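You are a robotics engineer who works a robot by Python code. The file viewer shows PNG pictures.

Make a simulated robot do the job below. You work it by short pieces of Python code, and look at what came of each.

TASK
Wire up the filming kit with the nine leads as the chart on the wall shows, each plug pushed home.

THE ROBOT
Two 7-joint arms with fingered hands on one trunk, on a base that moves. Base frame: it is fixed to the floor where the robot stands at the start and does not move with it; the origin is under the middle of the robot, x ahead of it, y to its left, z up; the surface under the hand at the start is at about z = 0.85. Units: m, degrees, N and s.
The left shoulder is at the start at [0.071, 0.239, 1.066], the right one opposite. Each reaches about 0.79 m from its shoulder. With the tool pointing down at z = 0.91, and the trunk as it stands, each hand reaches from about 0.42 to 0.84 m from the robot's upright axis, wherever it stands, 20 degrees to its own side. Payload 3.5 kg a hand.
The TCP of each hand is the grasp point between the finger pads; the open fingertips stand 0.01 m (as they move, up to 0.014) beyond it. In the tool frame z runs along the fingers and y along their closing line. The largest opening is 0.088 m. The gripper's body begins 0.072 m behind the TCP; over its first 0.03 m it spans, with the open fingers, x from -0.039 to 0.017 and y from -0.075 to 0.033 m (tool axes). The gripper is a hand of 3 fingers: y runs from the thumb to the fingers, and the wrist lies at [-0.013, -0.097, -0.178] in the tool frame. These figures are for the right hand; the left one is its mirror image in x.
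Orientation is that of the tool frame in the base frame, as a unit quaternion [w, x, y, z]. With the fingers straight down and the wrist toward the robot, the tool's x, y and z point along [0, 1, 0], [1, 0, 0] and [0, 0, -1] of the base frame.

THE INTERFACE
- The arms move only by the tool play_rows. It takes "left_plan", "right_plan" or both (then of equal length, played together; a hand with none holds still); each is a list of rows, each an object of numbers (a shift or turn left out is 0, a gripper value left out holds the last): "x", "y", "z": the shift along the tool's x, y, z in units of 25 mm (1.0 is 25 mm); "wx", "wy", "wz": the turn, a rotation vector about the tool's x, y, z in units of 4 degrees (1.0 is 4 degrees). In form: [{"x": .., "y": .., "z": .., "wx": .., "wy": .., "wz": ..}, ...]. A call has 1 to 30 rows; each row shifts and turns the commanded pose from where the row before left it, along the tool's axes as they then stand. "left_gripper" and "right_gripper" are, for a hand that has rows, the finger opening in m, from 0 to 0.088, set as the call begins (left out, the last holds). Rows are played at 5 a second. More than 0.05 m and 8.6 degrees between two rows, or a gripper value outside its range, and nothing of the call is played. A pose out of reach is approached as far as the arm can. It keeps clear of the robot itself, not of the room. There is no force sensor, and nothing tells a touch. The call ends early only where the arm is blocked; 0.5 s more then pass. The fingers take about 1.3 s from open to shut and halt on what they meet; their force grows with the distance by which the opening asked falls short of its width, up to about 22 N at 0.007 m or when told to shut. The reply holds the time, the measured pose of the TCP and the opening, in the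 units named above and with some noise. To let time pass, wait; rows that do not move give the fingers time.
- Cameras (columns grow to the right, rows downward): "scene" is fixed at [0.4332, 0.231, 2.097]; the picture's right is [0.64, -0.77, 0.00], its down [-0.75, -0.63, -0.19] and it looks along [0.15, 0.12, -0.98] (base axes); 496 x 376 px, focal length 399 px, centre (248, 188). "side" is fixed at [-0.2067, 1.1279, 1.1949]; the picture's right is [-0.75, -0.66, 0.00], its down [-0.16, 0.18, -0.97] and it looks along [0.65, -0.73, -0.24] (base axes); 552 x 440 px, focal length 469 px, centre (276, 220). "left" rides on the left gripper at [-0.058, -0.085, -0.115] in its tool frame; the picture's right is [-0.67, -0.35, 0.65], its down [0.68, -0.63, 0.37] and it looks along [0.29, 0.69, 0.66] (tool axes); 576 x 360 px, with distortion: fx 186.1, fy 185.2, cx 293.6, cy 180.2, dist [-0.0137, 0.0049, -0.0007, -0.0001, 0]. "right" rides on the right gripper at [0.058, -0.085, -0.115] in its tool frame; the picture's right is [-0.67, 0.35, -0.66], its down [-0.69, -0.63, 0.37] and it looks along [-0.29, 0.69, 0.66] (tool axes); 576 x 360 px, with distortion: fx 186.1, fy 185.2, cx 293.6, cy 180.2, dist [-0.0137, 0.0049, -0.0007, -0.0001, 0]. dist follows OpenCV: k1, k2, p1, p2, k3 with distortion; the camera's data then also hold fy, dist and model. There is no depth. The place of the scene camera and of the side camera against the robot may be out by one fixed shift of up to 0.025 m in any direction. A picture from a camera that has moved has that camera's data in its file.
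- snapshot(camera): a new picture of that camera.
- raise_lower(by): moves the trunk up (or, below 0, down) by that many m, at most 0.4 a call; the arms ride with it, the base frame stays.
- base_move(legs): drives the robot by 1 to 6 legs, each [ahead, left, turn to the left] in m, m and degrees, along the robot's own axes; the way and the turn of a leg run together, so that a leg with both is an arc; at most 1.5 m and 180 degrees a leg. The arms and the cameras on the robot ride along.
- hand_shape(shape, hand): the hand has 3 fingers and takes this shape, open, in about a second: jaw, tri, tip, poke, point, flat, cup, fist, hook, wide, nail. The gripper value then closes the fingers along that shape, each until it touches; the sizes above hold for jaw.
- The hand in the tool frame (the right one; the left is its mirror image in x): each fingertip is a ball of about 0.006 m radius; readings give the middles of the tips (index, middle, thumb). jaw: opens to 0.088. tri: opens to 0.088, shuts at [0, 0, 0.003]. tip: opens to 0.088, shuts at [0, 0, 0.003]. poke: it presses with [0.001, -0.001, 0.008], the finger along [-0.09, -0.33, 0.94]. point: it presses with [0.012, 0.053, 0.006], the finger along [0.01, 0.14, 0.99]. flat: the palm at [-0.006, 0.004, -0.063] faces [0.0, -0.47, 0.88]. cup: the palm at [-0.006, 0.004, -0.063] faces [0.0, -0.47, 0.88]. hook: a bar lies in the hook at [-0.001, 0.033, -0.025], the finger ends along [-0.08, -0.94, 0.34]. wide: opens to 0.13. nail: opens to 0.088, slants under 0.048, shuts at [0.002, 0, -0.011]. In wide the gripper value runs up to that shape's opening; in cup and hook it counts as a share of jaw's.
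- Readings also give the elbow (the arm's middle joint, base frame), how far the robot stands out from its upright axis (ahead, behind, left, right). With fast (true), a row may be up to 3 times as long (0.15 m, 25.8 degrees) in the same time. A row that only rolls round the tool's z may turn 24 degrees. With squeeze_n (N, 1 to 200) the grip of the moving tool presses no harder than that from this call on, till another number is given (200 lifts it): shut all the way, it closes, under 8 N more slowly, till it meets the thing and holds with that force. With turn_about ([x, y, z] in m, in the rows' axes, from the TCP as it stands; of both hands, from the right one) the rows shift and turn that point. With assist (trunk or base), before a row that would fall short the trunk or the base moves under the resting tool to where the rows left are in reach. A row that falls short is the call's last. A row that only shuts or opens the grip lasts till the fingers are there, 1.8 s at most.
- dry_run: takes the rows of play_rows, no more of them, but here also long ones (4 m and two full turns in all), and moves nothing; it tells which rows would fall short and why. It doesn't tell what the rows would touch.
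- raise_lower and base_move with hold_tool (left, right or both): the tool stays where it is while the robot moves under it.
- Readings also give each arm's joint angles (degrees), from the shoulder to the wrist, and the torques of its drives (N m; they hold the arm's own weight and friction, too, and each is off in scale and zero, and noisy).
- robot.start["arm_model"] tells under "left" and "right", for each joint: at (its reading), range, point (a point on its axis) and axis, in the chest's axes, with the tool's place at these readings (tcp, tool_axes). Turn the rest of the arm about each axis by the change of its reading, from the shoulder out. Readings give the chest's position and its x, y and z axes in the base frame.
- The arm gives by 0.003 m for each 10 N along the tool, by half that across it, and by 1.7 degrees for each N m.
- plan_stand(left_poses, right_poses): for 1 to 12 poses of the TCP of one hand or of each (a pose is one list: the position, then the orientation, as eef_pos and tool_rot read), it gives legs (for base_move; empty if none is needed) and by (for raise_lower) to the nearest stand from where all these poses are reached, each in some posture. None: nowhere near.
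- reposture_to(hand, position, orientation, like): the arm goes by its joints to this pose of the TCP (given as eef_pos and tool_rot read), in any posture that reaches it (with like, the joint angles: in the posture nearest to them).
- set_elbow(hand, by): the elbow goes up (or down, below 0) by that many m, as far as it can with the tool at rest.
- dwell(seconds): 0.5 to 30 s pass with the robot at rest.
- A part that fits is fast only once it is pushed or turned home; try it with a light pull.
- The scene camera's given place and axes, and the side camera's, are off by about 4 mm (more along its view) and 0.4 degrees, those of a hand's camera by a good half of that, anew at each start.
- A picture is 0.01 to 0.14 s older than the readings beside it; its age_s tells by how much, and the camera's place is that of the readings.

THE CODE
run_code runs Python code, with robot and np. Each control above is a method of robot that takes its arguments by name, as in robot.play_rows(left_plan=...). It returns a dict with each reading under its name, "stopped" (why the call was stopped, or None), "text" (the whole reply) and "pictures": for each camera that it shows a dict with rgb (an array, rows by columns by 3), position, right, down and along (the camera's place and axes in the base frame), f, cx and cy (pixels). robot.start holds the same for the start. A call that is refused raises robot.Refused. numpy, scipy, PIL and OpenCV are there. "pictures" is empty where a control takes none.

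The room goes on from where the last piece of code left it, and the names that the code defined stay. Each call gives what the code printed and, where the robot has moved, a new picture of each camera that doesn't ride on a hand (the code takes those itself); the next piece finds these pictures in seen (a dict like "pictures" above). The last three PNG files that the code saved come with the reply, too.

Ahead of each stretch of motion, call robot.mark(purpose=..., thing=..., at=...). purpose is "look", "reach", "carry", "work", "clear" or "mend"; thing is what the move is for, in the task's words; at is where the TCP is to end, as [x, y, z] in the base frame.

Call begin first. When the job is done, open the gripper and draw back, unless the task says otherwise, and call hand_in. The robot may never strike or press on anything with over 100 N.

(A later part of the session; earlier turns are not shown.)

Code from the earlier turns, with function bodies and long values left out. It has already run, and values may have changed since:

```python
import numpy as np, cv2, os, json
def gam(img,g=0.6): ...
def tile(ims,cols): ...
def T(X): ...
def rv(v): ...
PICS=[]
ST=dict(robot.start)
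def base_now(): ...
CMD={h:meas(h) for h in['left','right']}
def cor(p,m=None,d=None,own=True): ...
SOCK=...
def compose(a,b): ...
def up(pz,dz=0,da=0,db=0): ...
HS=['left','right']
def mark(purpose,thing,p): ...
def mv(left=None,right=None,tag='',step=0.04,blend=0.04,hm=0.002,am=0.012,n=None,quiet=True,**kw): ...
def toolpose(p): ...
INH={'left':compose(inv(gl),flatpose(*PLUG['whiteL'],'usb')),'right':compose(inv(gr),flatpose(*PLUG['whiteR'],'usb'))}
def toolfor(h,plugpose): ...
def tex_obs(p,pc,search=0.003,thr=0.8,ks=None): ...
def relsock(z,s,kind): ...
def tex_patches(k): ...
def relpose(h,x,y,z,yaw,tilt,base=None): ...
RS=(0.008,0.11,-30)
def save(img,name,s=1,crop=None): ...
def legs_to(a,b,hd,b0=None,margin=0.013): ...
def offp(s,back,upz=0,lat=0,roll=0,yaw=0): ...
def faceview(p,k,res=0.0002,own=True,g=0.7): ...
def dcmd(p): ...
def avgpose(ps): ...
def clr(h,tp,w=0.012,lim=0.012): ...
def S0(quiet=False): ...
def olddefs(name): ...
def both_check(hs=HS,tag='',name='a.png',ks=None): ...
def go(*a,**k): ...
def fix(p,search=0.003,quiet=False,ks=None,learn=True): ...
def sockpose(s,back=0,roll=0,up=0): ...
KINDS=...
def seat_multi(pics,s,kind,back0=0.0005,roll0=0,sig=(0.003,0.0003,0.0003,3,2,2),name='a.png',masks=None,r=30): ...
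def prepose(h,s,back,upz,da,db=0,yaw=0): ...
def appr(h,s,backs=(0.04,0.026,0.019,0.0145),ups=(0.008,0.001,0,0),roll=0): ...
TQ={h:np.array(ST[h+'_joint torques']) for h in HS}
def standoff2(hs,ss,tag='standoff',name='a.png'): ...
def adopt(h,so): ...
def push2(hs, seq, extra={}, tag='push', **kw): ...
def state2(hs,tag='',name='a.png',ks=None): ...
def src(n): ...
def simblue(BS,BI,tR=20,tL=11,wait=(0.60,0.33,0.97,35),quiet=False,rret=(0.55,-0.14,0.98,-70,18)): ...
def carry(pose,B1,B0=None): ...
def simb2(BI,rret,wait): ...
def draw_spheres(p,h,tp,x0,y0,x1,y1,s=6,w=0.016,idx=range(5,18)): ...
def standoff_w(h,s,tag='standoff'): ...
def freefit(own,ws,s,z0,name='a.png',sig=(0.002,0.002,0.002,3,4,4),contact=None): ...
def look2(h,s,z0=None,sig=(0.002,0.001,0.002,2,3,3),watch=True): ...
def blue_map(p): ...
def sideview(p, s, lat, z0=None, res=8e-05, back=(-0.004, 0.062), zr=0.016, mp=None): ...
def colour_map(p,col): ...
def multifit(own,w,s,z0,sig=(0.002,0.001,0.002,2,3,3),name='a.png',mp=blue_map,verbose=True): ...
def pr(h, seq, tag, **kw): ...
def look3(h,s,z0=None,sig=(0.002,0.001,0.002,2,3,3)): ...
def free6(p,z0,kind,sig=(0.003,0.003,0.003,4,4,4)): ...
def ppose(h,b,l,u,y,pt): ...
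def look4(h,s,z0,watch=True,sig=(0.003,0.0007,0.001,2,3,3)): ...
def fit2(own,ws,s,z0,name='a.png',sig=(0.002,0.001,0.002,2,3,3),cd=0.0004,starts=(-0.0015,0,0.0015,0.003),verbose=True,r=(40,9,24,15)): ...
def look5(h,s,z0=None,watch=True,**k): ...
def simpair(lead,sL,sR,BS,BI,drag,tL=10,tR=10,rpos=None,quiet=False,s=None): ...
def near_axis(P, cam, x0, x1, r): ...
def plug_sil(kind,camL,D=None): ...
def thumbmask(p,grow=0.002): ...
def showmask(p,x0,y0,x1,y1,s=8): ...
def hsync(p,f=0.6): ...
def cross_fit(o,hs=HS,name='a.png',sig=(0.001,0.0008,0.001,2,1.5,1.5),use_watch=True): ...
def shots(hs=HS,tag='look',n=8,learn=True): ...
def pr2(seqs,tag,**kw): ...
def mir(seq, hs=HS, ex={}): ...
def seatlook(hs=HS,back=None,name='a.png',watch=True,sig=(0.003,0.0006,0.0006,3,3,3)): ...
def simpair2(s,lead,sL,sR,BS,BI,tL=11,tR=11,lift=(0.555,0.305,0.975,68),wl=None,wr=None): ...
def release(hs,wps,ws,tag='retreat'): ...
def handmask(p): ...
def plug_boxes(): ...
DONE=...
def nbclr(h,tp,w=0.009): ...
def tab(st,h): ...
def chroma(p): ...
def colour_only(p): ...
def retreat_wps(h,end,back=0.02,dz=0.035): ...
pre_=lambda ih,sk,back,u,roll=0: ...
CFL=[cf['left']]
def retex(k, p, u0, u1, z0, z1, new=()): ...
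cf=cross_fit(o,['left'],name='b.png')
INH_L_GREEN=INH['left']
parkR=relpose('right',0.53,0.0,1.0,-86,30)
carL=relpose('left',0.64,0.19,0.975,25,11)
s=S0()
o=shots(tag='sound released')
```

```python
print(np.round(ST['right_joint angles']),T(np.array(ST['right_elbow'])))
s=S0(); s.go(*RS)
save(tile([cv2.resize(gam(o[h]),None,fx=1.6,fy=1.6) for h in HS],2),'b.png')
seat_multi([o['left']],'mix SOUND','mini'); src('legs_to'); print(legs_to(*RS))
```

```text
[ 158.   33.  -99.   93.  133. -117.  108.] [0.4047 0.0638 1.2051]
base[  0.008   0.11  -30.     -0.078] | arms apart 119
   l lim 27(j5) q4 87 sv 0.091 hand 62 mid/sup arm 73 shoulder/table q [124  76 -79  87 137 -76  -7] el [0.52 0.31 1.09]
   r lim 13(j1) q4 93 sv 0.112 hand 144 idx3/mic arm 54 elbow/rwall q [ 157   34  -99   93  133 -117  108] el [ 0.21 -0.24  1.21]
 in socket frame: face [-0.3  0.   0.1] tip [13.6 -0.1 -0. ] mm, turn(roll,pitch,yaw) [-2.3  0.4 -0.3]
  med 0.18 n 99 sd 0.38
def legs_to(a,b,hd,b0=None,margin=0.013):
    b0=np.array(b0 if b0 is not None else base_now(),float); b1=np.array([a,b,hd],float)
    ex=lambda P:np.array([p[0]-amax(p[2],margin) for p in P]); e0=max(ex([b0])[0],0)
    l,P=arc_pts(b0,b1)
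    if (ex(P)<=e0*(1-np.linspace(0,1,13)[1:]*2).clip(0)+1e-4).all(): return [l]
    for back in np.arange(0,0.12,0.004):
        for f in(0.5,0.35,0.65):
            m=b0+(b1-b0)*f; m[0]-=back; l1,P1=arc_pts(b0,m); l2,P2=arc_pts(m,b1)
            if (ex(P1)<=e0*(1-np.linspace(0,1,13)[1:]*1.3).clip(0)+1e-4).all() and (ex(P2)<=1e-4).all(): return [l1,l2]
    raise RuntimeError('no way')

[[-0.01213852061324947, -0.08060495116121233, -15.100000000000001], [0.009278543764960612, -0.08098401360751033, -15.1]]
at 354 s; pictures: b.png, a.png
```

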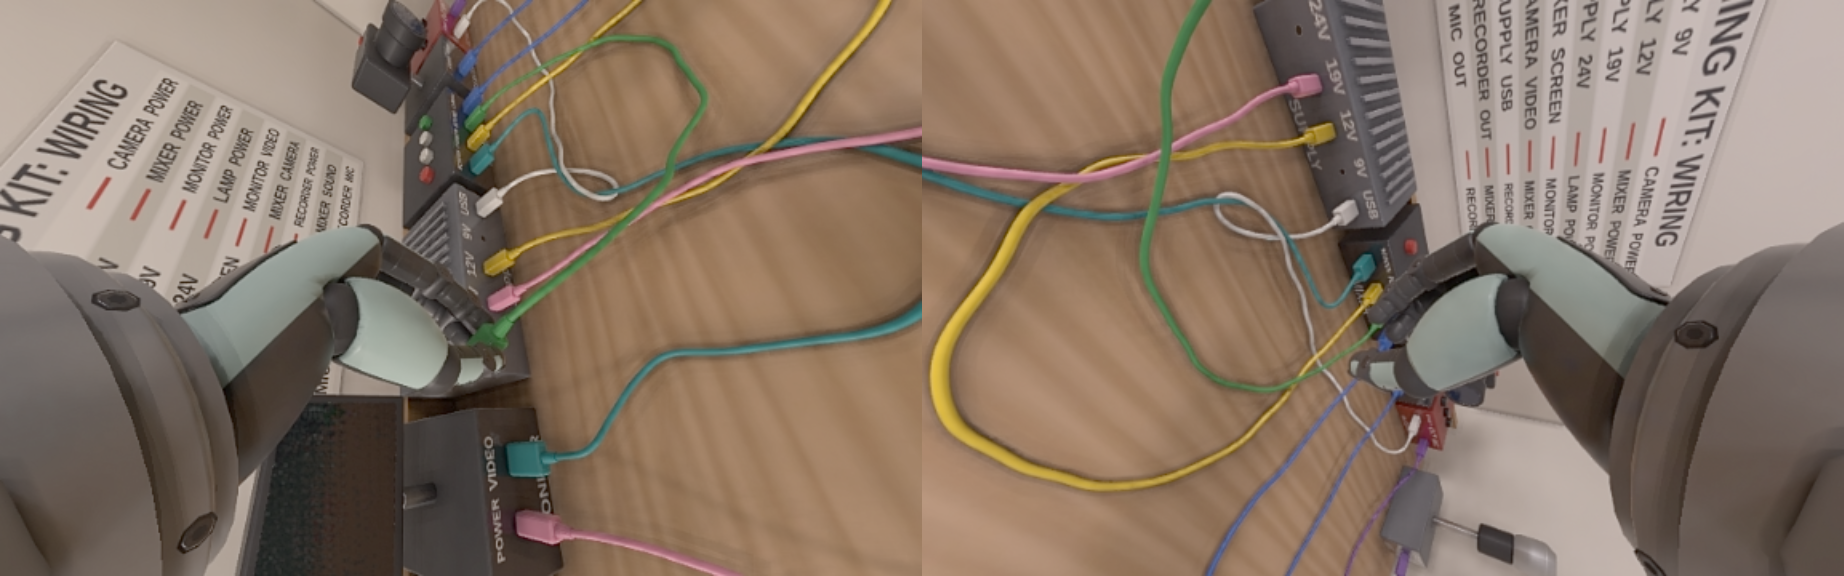

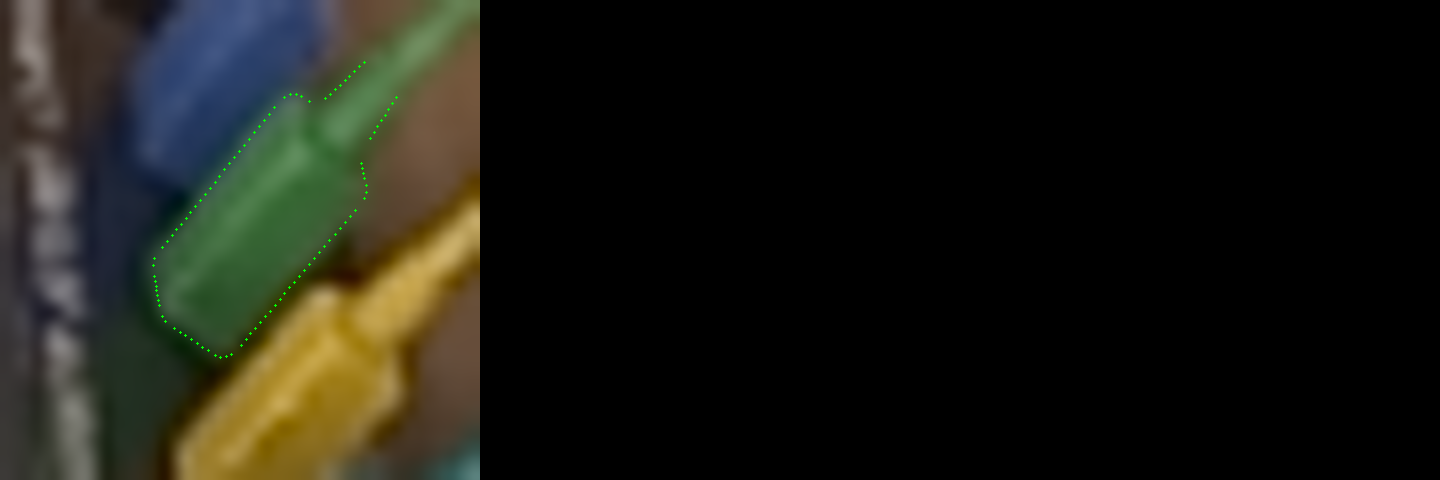

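```python
DONE.add('mix SOUND'); SOCK.pop('air'); KINDS.pop('air')
SS={'left':'rec OUT'}
mark('carry','the green plug to RECORDER OUT',toolfor('left',offp('rec OUT',0.055,0.025,0,-4))[0])
go(*RS); print(base_now())
bc=both_check(tag='at RS green')
```

```text
legs [[-0.012, -0.081, -15.1], [0.009, -0.081, -15.1]]
(np.float64(0.005395888826187245), np.float64(0.11375857938536077), -30.3)
 fix 312 left at RS green {'cam': 14} med 0.06 max 0.14 [2.  2.2 0.6] [ 0.07 -0.02  0.02] sd 0.38
 tool minus cmd [0.58 2.43 0.07] [-0.13  0.02  0.01]
 joint left in hand [0.021  0.0009 0.0072] rot [ 0.2  0.1 -0.2] cams differ [0. 0. 0.] med 0.09 46 sd [0.46 0.56 0.68] [1.9 1.5 1.1] tips [[-27.1, -8.6, -2.0], [-12.2, -9.6, 1.9], [-21.5, 11.9, 0.7]]
 fix 313 right at RS green {'mic': 3, 'rec': 14} med 0.07 max 0.24 [ 0.7 -0.3 -0.1] [ 0.01 -0.04 -0.03] sd 0.43
 tool minus cmd [ 1.26  1.02 -2.08] [ 0.01 -0.19 -0.07]
at 356 s; pictures: scene, side, a.png
```

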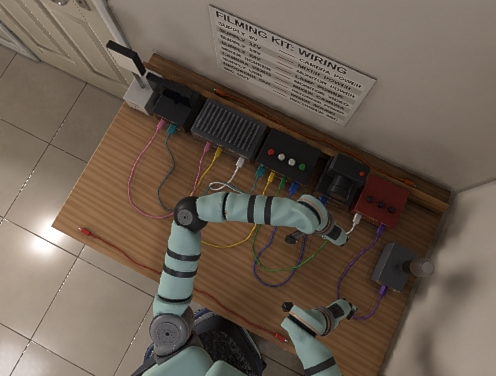

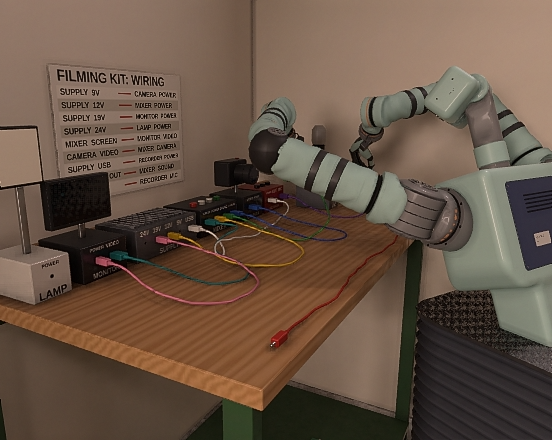

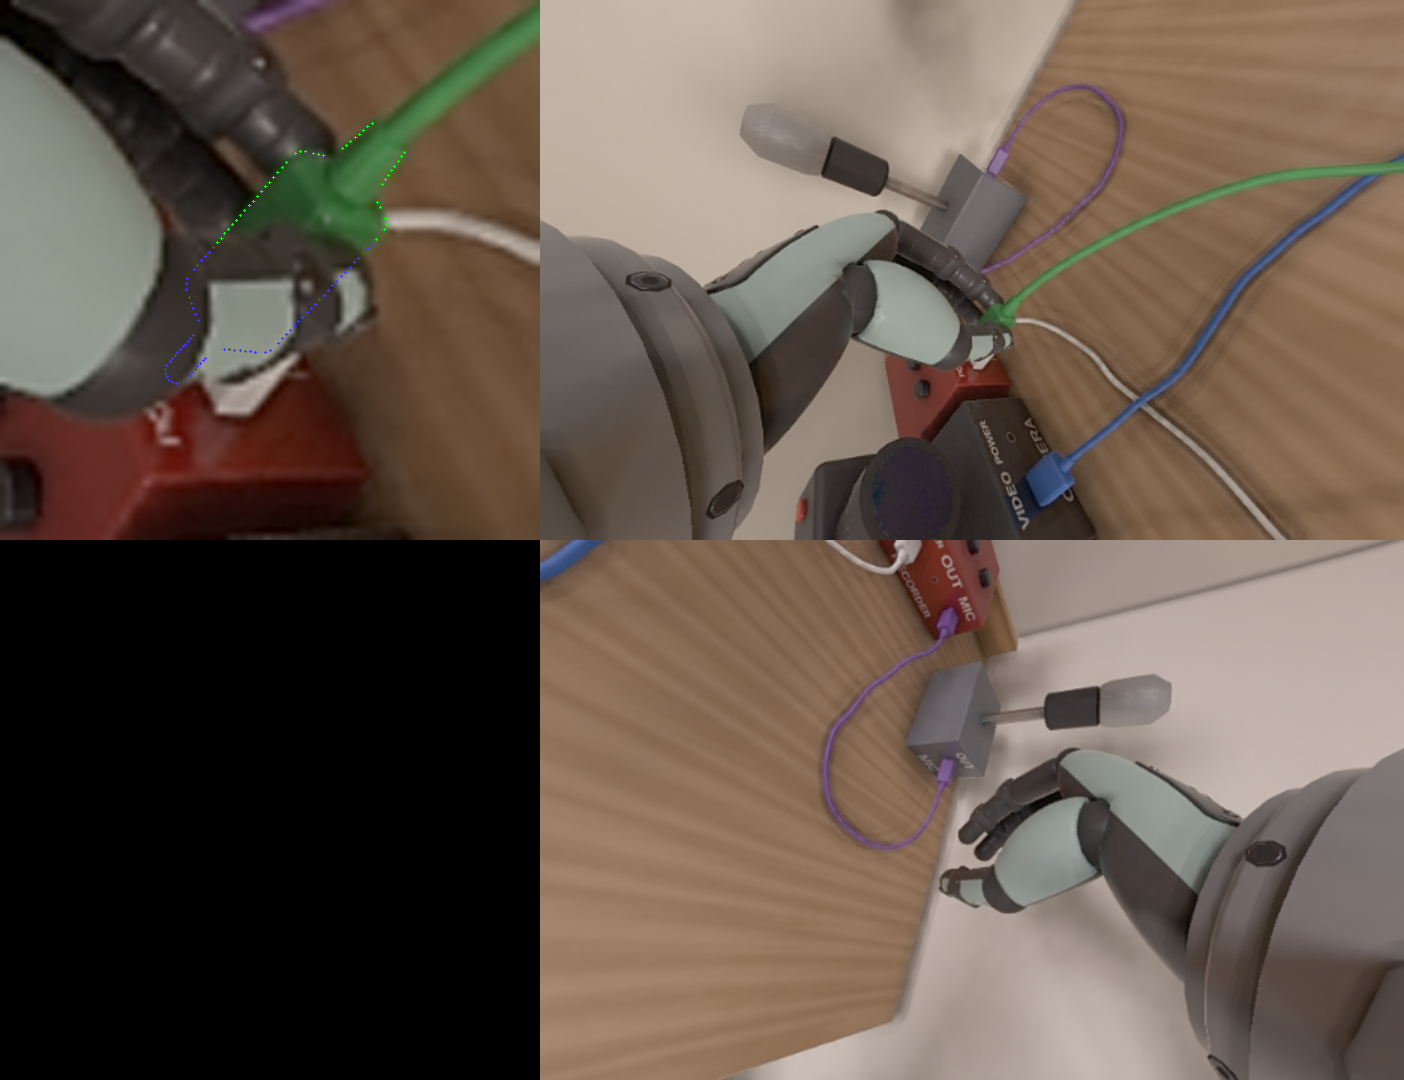

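```python
INH['left']=avgpose([INH_L_GREEN,INH_L_GREEN,INH['left']])
hsync(bc['left'],1.0)
mv([toolfor('left',offp('rec OUT',0.055,0.025,0,-4))],None,'pre rec',quiet=False)
o=shots(tag='rec pre'); cf=cross_fit(o,['left'])
p=o['left']
print([(x[0],np.round(T(x[1]),3).tolist()[1:],round(float(x[3]),2),round(float(x[4])*1000,2),round(float(x[5])*1000,2)) for x in tex_obs(p,cor(p),0.002,0.6)])
save(np.vstack([faceview(p,'rec',0.00015),faceview(o['right'],'rec',0.00015)]),'b.png')
```

```text
check | arms apart 104
   l lim 28(j5) q4 72 sv 0.075 hand 42 idx3/mic arm 63 flange/lens q [119  59 -81  72 129 -64  -7] el [0.54 0.23 1.06]
  pre rec left at [ 0.6868 -0.1503  0.9215] err mm [ 1.3 -1.8  0.7] deg [ 0.22  0.23 -0.03] w 0.0063
 fix 314 left rec pre {'rec': 11} med 0.06 max 0.26 [ 0.8  1.1 -0.6] [ 0.04  0.06 -0.03] sd 0.31
 fix 315 right rec pre {'mic': 4, 'rec': 7} med 0.11 max 0.33 [-0.  -0.6  1.1] [ 0.   -0.11 -0.05] sd 0.42
 tool minus cmd [ 1.52 -0.43  0.51] [ 0.07  0.09 -0.04]
 tool minus cmd [ 1.68  2.39 -1.25] [ 0.01 -0.11 -0.03]
left rec OUT
 in socket frame: face [-53.3  -0.7  25.7] tip [-39.4  -0.8  25.9] mm, turn(roll,pitch,yaw) [-3.7 -0.6 -0.6]
  med 0.17 n 45 sd [0.45 0.56 0.62] [1.9 1.2 0.9] cams differ [0. 0. 0.] tips [[-27.2, -8.5, -1.8], [-12.3, -9.4, 1.9], [-21.7, 12.0, 0.8]]
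 in socket frame: face [-53.5  -0.2  26.2] tip [-39.6  -0.4  26.3] mm, turn(roll,pitch,yaw) [-3.5 -0.3 -0.8]
  med 0.17 n 75 sd [0.4  0.45 0.49] [1.9 1.  0.8] cams differ [ 0.2  0.4 -0.1] tips [[-26.9, -9.1, -2.4], [-12.0, -9.9, 1.4], [-21.5, 11.5, 0.1]]
[('rec', [-0.157, 0.914], 0.99, -0.0, 0.04), ('rec', [-0.149, 0.914], 0.99, -0.03, 0.04), ('rec', [-0.141, 0.914], 0.99, -0.02, 0.01), ('rec', [-0.115, 0.914], 0.94, 0.02, 0.07), ('rec', [-0.107, 0.914], 0.95, 0.05, -0.06), ('rec', [-0.099, 0.914], 0.95, -0.0, -0.07), ('rec', [-0.167, 0.864], 0.95, -0.03, 0.06), ('rec', [-0.159, 0.864], 0.96, 0.01, 0.1), ('rec', [-0.151, 0.864], 0.97, 0.0, 0.09), ('rec', [-0.143, 0.864], 0.97, 0.01, 0.05), ('rec', [-0.135, 0.864], 0.61, 0.51, 0.04), ('rec', [-0.15, 0.892], 0.95, -0.03, -0.35)]
at 357 s; pictures: scene, side, a.png, b.png
```

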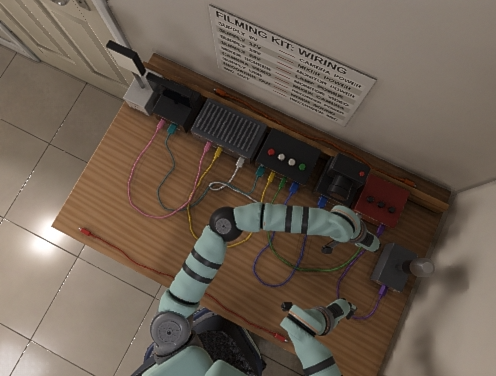

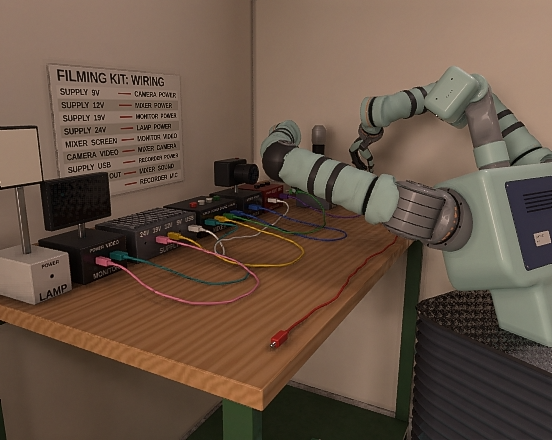

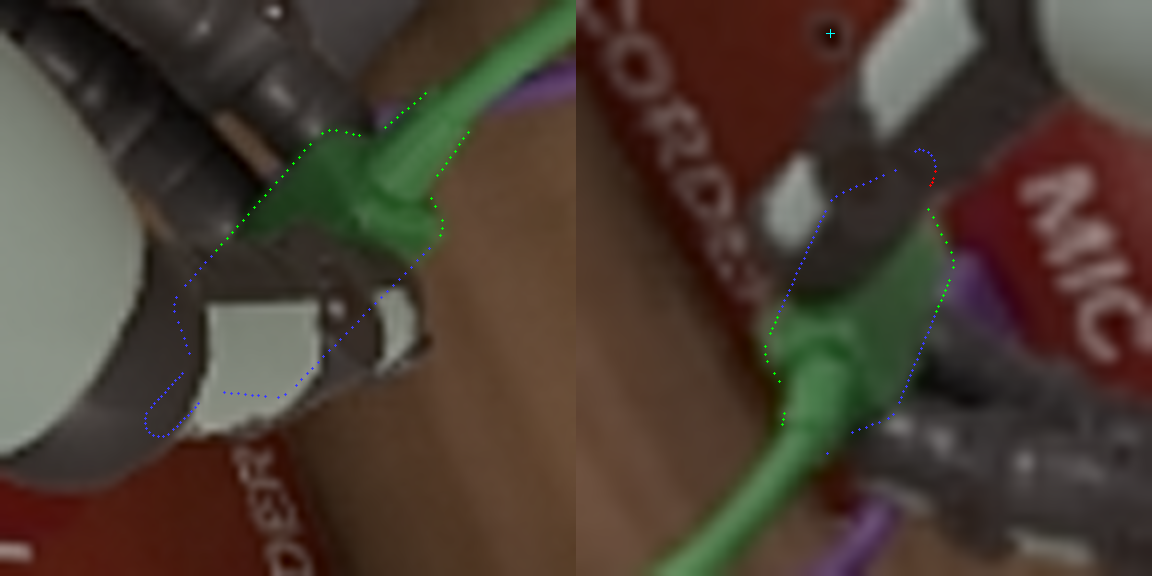

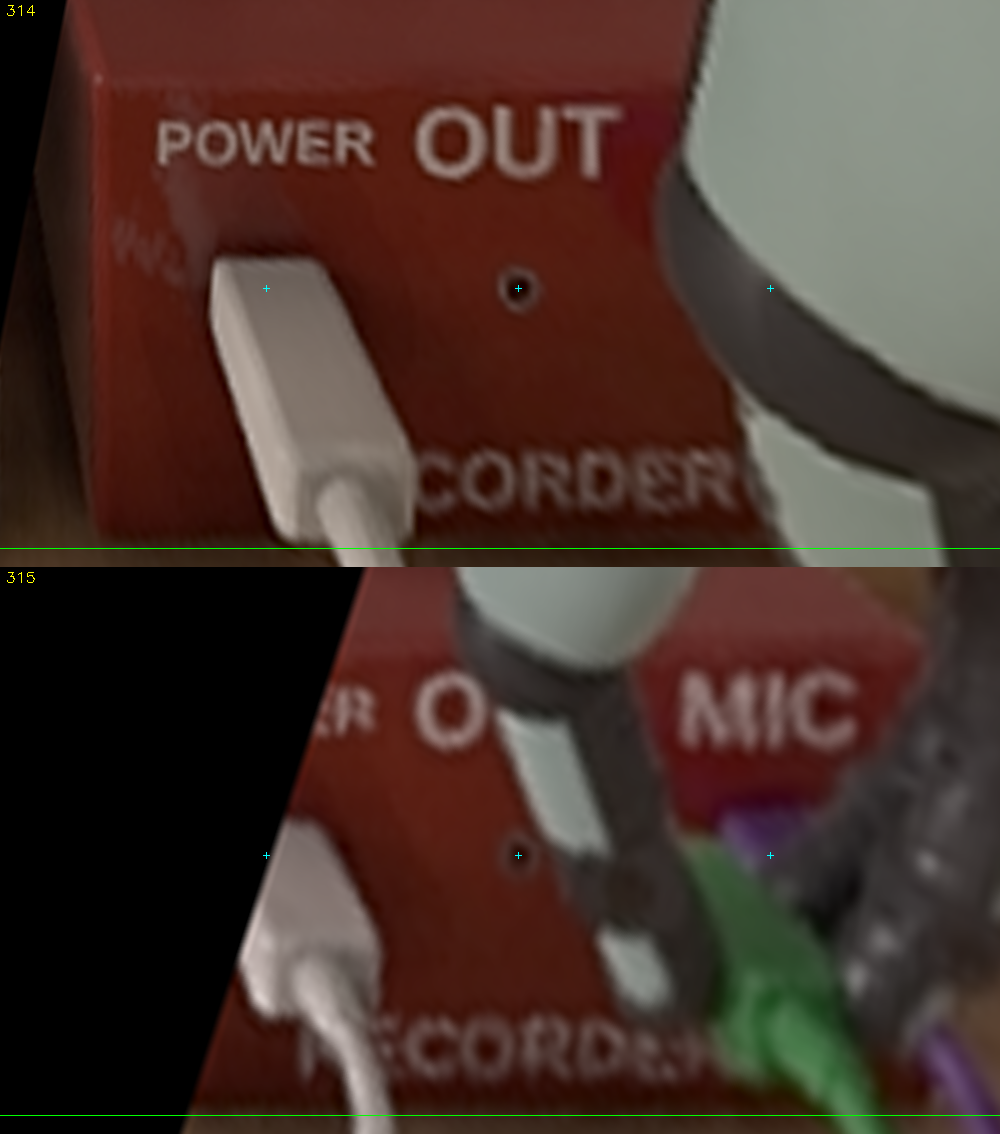

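```python
ROLL={'left':-3,'right':0}
def ppose(h,b,l,u,y,pt):
    p,R=offp(SS[h],b/1000,u/1000,l/1000,0,y); return toolfor(h,(p,R@rv([0,pt,0])@rv([ROLL[h],0,0])))
INH['left']=avgpose([INH['left'],cf['left'][0],cf['left'][1]])
hsync(o['left'],0.7)
mark('carry','the green plug to RECORDER OUT',ppose('left',18.3,0,0,0,0)[0])
pr2({'left':[(39,0,7,0,0),(29,0,1,0,0),(23,0,0,0,0),(18.3,0,-0.1,0,0)]},'mouth')
TQ['left']=np.array(ST['left_joint torques'])
o=shots(); cf=cross_fit(o,['left'])
relsock(compose(toolpose(o['left']),INH['left']),'rec OUT','mini')
```

```text
mouth left at [ 0.7219 -0.1496  0.8944] err mm [-0.3 -0.6 -1.1] deg [-0.15 -0.17  0.05] w 0.0063
 fix 316 left look {'rec': 3} med 0.07 max 0.08 [ 0.2  1.2 -0.4] [-0.    0.02 -0.02] sd 0.61
 fix 317 right look {'mic': 4, 'rec': 3} med 0.07 max 0.30 [ 0.3  0.1 -0.2] [ 0.07 -0.01 -0.01] sd 0.41
 tool minus cmd [-0.06  0.38 -1.24] [-0.18 -0.15 -0.08]
 tool minus cmd [ 1.71  2.4  -1.41] [ 0.06 -0.08 -0.07]
left rec OUT
 in socket frame: face [-18.2   0.2  -1.2] tip [-4.3  0.2 -1.1] mm, turn(roll,pitch,yaw) [-3.  -0.4 -0.1]
  med 0.12 n 45 sd [0.45 0.56 0.62] [1.9 1.2 0.9] cams differ [0. 0. 0.] tips [[-27.2, -8.6, -1.9], [-12.3, -9.6, 1.8], [-21.7, 11.9, 0.6]]
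 in socket frame: face [-18.3   0.3  -1. ] tip [-4.4  0.2 -0.9] mm, turn(roll,pitch,yaw) [-2.9 -0.4 -0.3]
  med 0.15 n 75 sd [0.4  0.45 0.49] [1.9 1.  0.8] cams differ [0.  0.1 0. ] tips [[-27.1, -8.8, -2.1], [-12.1, -9.7, 1.6], [-21.6, 11.8, 0.4]]
 in socket frame: face [-18.4   0.3  -1.3] tip [-4.5  0.3 -1.2] mm, turn(roll,pitch,yaw) [-3.2 -0.1 -0.1]
at 358 s; pictures: scene, side, a.png
```

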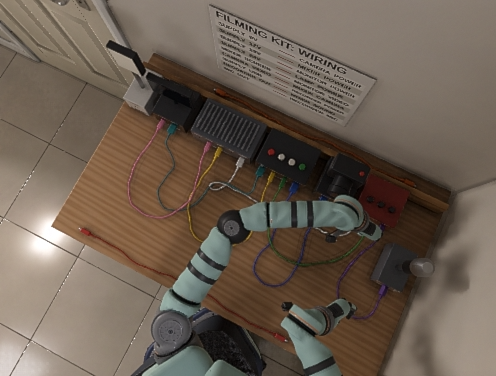

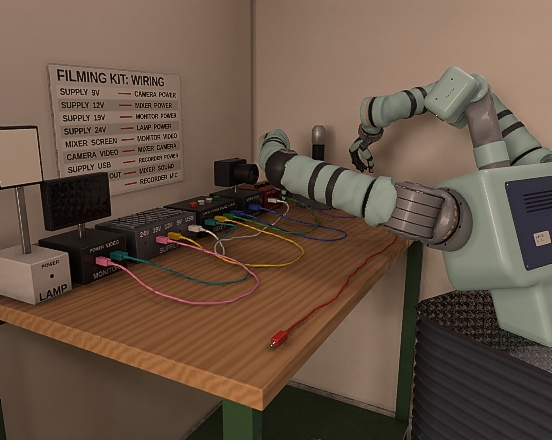

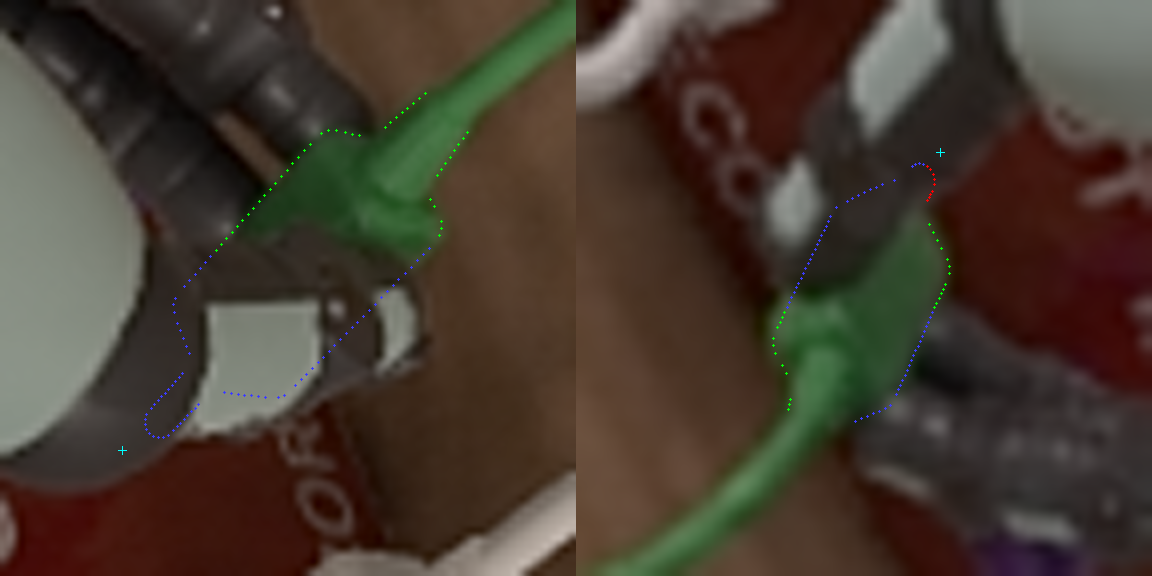

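```python
p=o['left']
print([(np.round(T(x[1]),3).tolist()[1:],round(float(x[3]),2),round(float(x[4])*1000,2),round(float(x[5])*1000,2)) for x in tex_obs(p,cor(p),0.002,0.4,ks=['rec','cam'])])
save(np.vstack([faceview(p,'rec',0.00015),faceview(o['right'],'rec',0.00015)]),'b.png')
print([(round(t['u'],4),t['z']) for t in tex_patches('rec')], T(sockpose('rec OUT')[0]))
```

```text
[([-0.115, 0.914], 0.91, 0.06, 0.04), ([-0.107, 0.914], 0.95, 0.01, 0.0), ([-0.099, 0.914], 0.95, -0.04, -0.02), ([-0.143, 0.864], 0.57, -0.08, 0.3)]
[(np.float64(-0.05), 0.9135), (np.float64(-0.042), 0.9135), (np.float64(-0.034), 0.9135), (np.float64(-0.018), 0.9135), (np.float64(-0.01), 0.9135), (np.float64(-0.002), 0.9135), (np.float64(0.006), 0.9135), (np.float64(0.032), 0.9135), (np.float64(0.04), 0.9135), (np.float64(0.048), 0.9135), (np.float64(-0.036), 0.8635), (np.float64(-0.028), 0.8635), (np.float64(-0.02), 0.8635), (np.float64(-0.012), 0.8635), (np.float64(-0.004), 0.8635), (np.float64(0.004), 0.8635), (np.float64(0.012), 0.8635), (np.float64(0.02), 0.8635), (np.float64(0.028), 0.8635), (np.float64(0.029), 0.8917), (np.float64(0.041), 0.8917), (np.float64(-0.003), 0.8917), (np.float64(-0.041), 0.8917)] [ 0.7623 -0.1501  0.892 ]
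at 358 s; pictures: b.png
```

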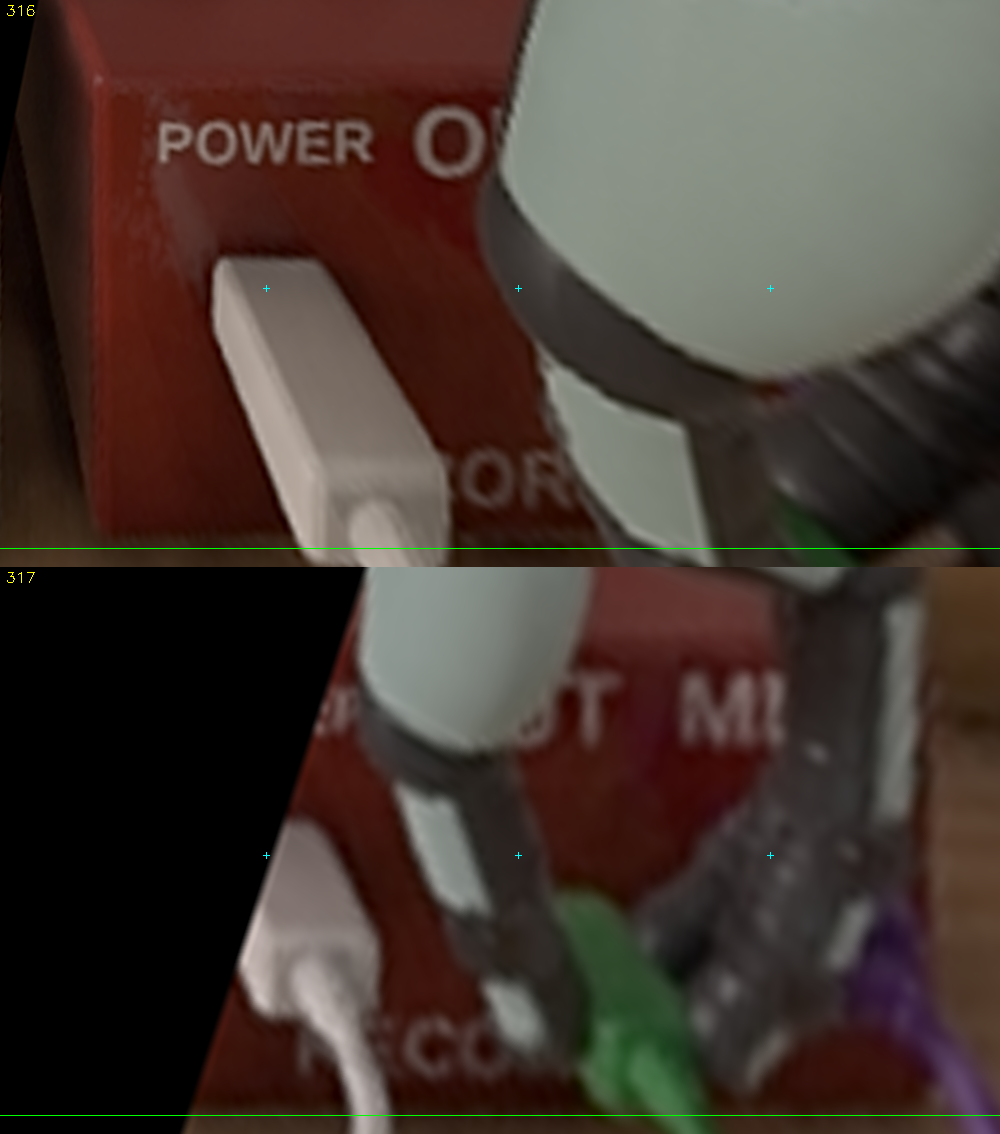

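```python
P_=tex_patches('rec'); P_+=[dict(k='rec',u=u,z=z,hw=hw,hh=hh) for u,z,hw,hh in((0.024,0.9135,0.005,0.0055),(0.0105,0.9135,0.004,0.0065),(0.0008,0.8635,0.0042,0.0058),(0.016,0.9135,0.006,0.0065))]
p['learnt']=False; fix(p); dcmd(p)
print([(np.round(T(x[1]),3).tolist()[1:],round(float(x[3]),2),round(float(x[4])*1000,2),round(float(x[5])*1000,2)) for x in tex_obs(p,cor(p),0.002,0.6,ks=['rec'])])
cf=cross_fit(o,['left']); relsock(compose(toolpose(p),INH['left']),'rec OUT','mini')
```

```text
fix 316 left look {'rec': 5} med 0.07 max 0.09 [ 0.1  1.2 -0.4] [ 0.02  0.02 -0.02] sd 0.42
 tool minus cmd [-0.15  0.42 -1.24] [-0.16 -0.15 -0.09]
[([-0.115, 0.914], 0.91, 0.04, -0.0), ([-0.107, 0.914], 0.95, 0.0, -0.03), ([-0.099, 0.914], 0.94, -0.04, -0.05), ([-0.123, 0.914], 0.88, 0.03, 0.06), ([-0.131, 0.914], 0.96, -0.0, 0.07)]
left rec OUT
 in socket frame: face [-18.3   0.3  -1.2] tip [-4.4  0.2 -1.1] mm, turn(roll,pitch,yaw) [-3.  -0.4 -0.1]
  med 0.12 n 45 sd [0.45 0.56 0.62] [1.9 1.2 0.9] cams differ [0. 0. 0.] tips [[-27.2, -8.6, -1.9], [-12.3, -9.6, 1.8], [-21.7, 11.9, 0.6]]
 in socket frame: face [-18.4   0.3  -1. ] tip [-4.5  0.3 -0.9] mm, turn(roll,pitch,yaw) [-2.9 -0.4 -0.3]
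  med 0.15 n 75 sd [0.4  0.45 0.49] [1.9 1.  0.8] cams differ [0.1 0.1 0.1] tips [[-27.1, -8.8, -2.1], [-12.1, -9.7, 1.6], [-21.6, 11.8, 0.4]]
 in socket frame: face [-18.4   0.4  -1.3] tip [-4.5  0.4 -1.2] mm, turn(roll,pitch,yaw) [-3.2 -0.1 -0.1]
at 358 s; pictures: a.png
```

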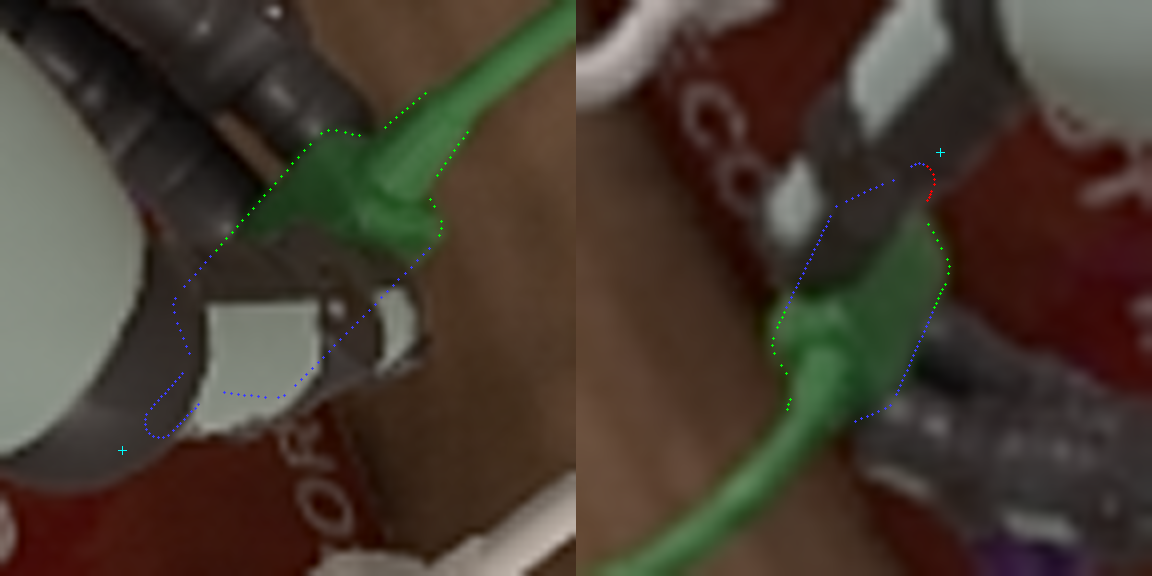

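```python
INH['left']=avgpose([INH['left'],cf['left'][0],cf['left'][1]])
hsync(p,0.7)
mark('work','push the green plug into RECORDER OUT',ppose('left',0,0,0,0,0)[0])
pr2(mir([(16.9,0,-.1,0,0),(15.4,0,-.1,0,0),(13.6,0,-.1,0,0),(11.6,0,-.1,0,0),(9.4,0,-.1,0,0)],['left']),'feed')
sl=seatlook(['left'])
```

```text
feed left at [ 0.7295 -0.1501  0.8956] err mm [-1.6 -1.1  0.1] deg [-0.17  0.14 -0.17] w 0.0063
 fix 318 left look {'rec': 4} med 0.07 max 0.07 [0.8 1.5 0.4] [ 0.01 -0.01 -0.  ] sd 0.49
 fix 319 right look {'mic': 3, 'rec': 5} med 0.17 max 0.27 [-1.1 -0.9 -0.2] [ 0.02 -0.03 -0.11] sd 0.41
 tool minus cmd [-1.35 -0.14  0.14] [-0.21  0.04 -0.14]
 tool minus cmd [ 1.62  1.8  -1.35] [ 0.04 -0.1   0.01]
left rec OUT force [ 1.5 -0.7 -0.8] w 0.0063 rigid back 10.7
 in socket frame: face [-11.   -0.2   0.2] tip [ 2.9 -0.3  0.3] mm, turn(roll,pitch,yaw) [-2.5 -0.4 -0.2]
  med 0.15 n 47 sd [0.57 0.43 0.46] [2.8 2.1 1.5] cams differ [0. 0. 0.] tips [[-26.8, -8.7, -1.9], [-11.9, -9.6, 1.8], [-21.3, 11.8, 0.3]]
 in socket frame: face [-11.   -0.3   0.5] tip [ 2.9 -0.3  0.7] mm, turn(roll,pitch,yaw) [-2.6 -1.1 -0. ]
  med 0.14 n 78 sd [0.44 0.37 0.39] [2.6 1.4 1.1] cams differ [ 0.   0.2 -0. ] tips [[-26.9, -8.6, -1.8], [-11.9, -9.5, 1.7], [-21.3, 11.9, 0.4]]
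at 360 s; pictures: scene, side, a.png
```

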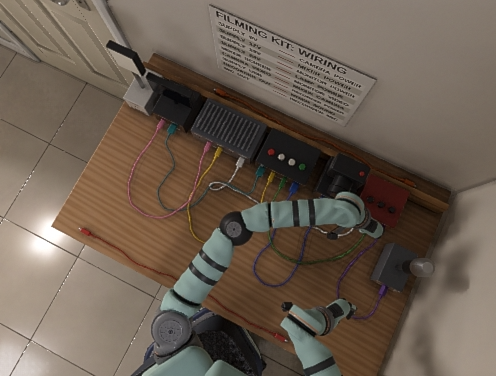

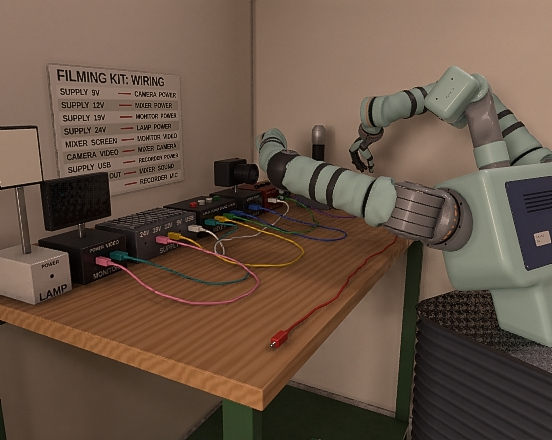

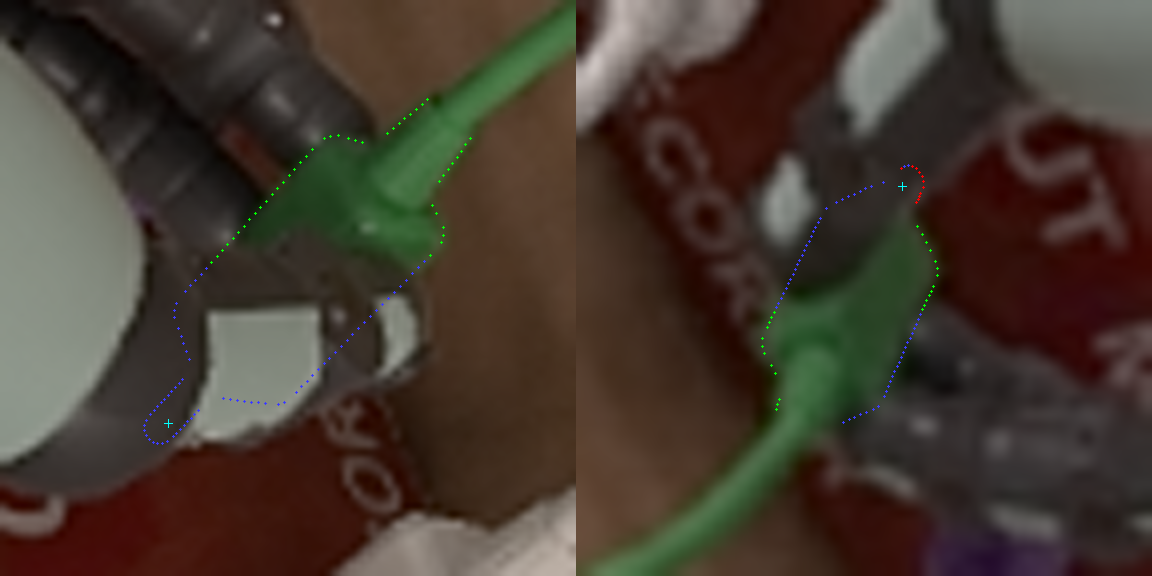

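```python
pr2(mir([(7.2,.4,-.4,0,-.3),(4.6,.7,-.7,-.2,-.7),(2.0,1.0,-1.0,-.4,-1.0),(-.6,1.2,-1.2,-.5,-1.3),(-3.0,1.4,-1.4,-.6,-1.6)],['left']),'push',squeeze_n=17,left_gripper=0.0)
sl=seatlook(['left'])
```

```text
push left at [ 0.7385 -0.15    0.8958] err mm [-4.9 -2.5  2.2] deg [-0.16  0.24 -0.1 ] w 0.006
 fix 320 left look {'rec': 4} med 0.07 max 0.07 [ 0.4  1.  -0.2] [ 0.01  0.   -0.01] sd 0.47
 fix 321 right look {'mic': 4, 'rec': 7} med 0.12 max 0.34 [ 0.3 -0.5  0.5] [ 0.02 -0.09 -0.07] sd 0.40
 tool minus cmd [-5.16 -2.35  1.66] [-0.14  0.16 -0.16]
 tool minus cmd [ 0.1   1.47 -0.9 ] [ 0.11 -0.17 -0.05]
left rec OUT force [11.1  2.1 -1. ] w 0.006 rigid back 2.2
 in socket frame: face [-4.5 -0.4  0.3] tip [ 9.4 -0.1  0.4] mm, turn(roll,pitch,yaw) [-2.3 -0.5  1.4]
  med 0.13 n 48 sd [0.55 0.44 0.46] [2.7 2.  1.6] cams differ [0. 0. 0.] tips [[-21.8, -8.9, -0.2], [-10.2, -9.9, 1.6], [-20.7, 10.8, -0.1]]
 in socket frame: face [-4.3 -0.4  0.5] tip [ 9.6 -0.   0.9] mm, turn(roll,pitch,yaw) [-1.7 -1.6  1.7]
  med 0.16 n 78 sd [0.42 0.39 0.38] [2.6 1.4 1.2] cams differ [0.1 0.1 0.1] tips [[-22.0, -8.7, 0.0], [-10.4, -9.7, 1.7], [-20.9, 11.0, -0.0]]
at 361 s; pictures: scene, side, a.png
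```

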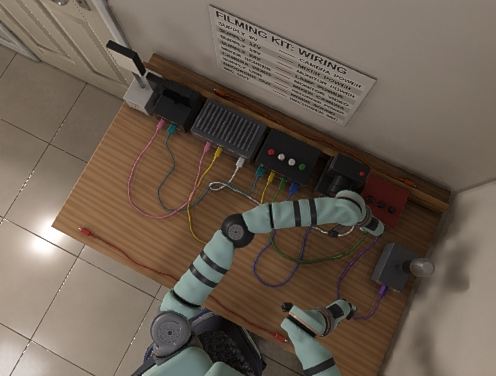

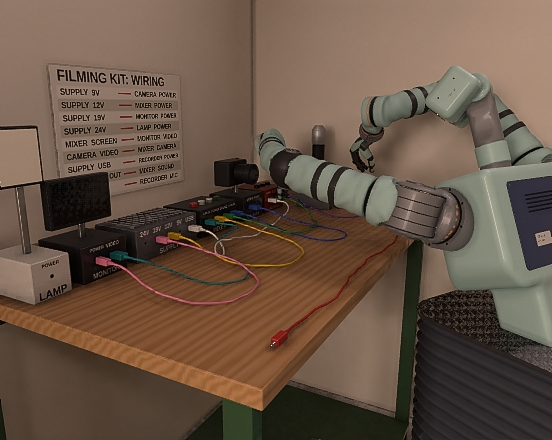

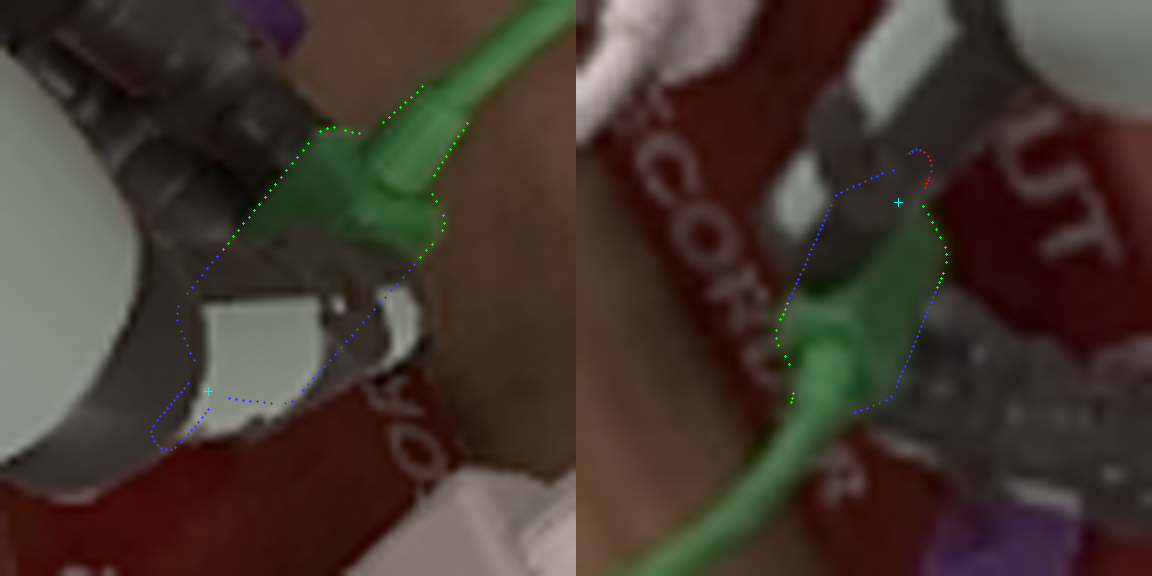

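```python
tp=toolpose(PICS[320]); print(clr('left',tp,0.008,0.02),nbclr('left',tp))
save(cv2.resize(gam(PICS[320]),None,fx=2,fy=2),'b.png')
pr2(mir([(-4.4,2.2,-1.6,-.9,-1.7),(-5.8,2.8,-1.8,-1.1,-1.8)],['left']),'push')
sl=seatlook(['left'])
```

```text
[('mid', 'rec', 9.2), ('thb', 'rec', 17.3), ('mid2', 'rec', 7.9), ('mid3', 'rec', 7.5), ('thb2', 'rec', 18.1), ('thb3', 'rec', 19.9), ('flange2', 'lens', 16.8)] (np.float64(4.6), 'idx2', 'rec MIC')
  push left at [ 0.7424 -0.1494  0.896 ] err mm [-3.8 -3.5  2.9] deg [-0.07  0.07  0.19] w 0.007
 fix 322 left look {'rec': 3} med 0.08 max 0.08 [0.7 1.  0. ] [ 0.01 -0.   -0.01] sd 0.58
 fix 323 right look {'mic': 3, 'rec': 8} med 0.10 max 0.29 [ 0.5 -0.6  0.2] [ 0.01 -0.09 -0.06] sd 0.40
 tool minus cmd [-4.4  -2.21  2.19] [0.02 0.21 0.04]
 tool minus cmd [ 0.82  1.25 -1.23] [ 0.09 -0.16 -0.04]
left rec OUT force [ 8.7  3.3 -0.4] w 0.007 rigid back -1.4
 in socket frame: face [ 0.1 -0.  -0. ] tip [14.  -0.2  0.3] mm, turn(roll,pitch,yaw) [-2.7 -1.1 -0.8]
  med 0.13 n 48 sd [0.57 0.44 0.45] [2.8 2.  1.5] cams differ [0. 0. 0.] tips [[-22.5, -8.3, 0.3], [-10.9, -9.0, 2.0], [-21.0, 11.9, 0.9]]
 in socket frame: face [-0.2  0.3  0.1] tip [13.7 -0.   0.2] mm, turn(roll,pitch,yaw) [-2.3 -0.2 -1.3]
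  med 0.13 n 80 sd [0.45 0.36 0.38] [2.6 1.3 1. ] cams differ [0.2 0.1 0.2] tips [[-22.2, -8.7, -0.2], [-10.6, -9.3, 1.7], [-20.9, 11.5, 0.3]]
at 362 s; pictures: scene, side, b.png, a.png
```

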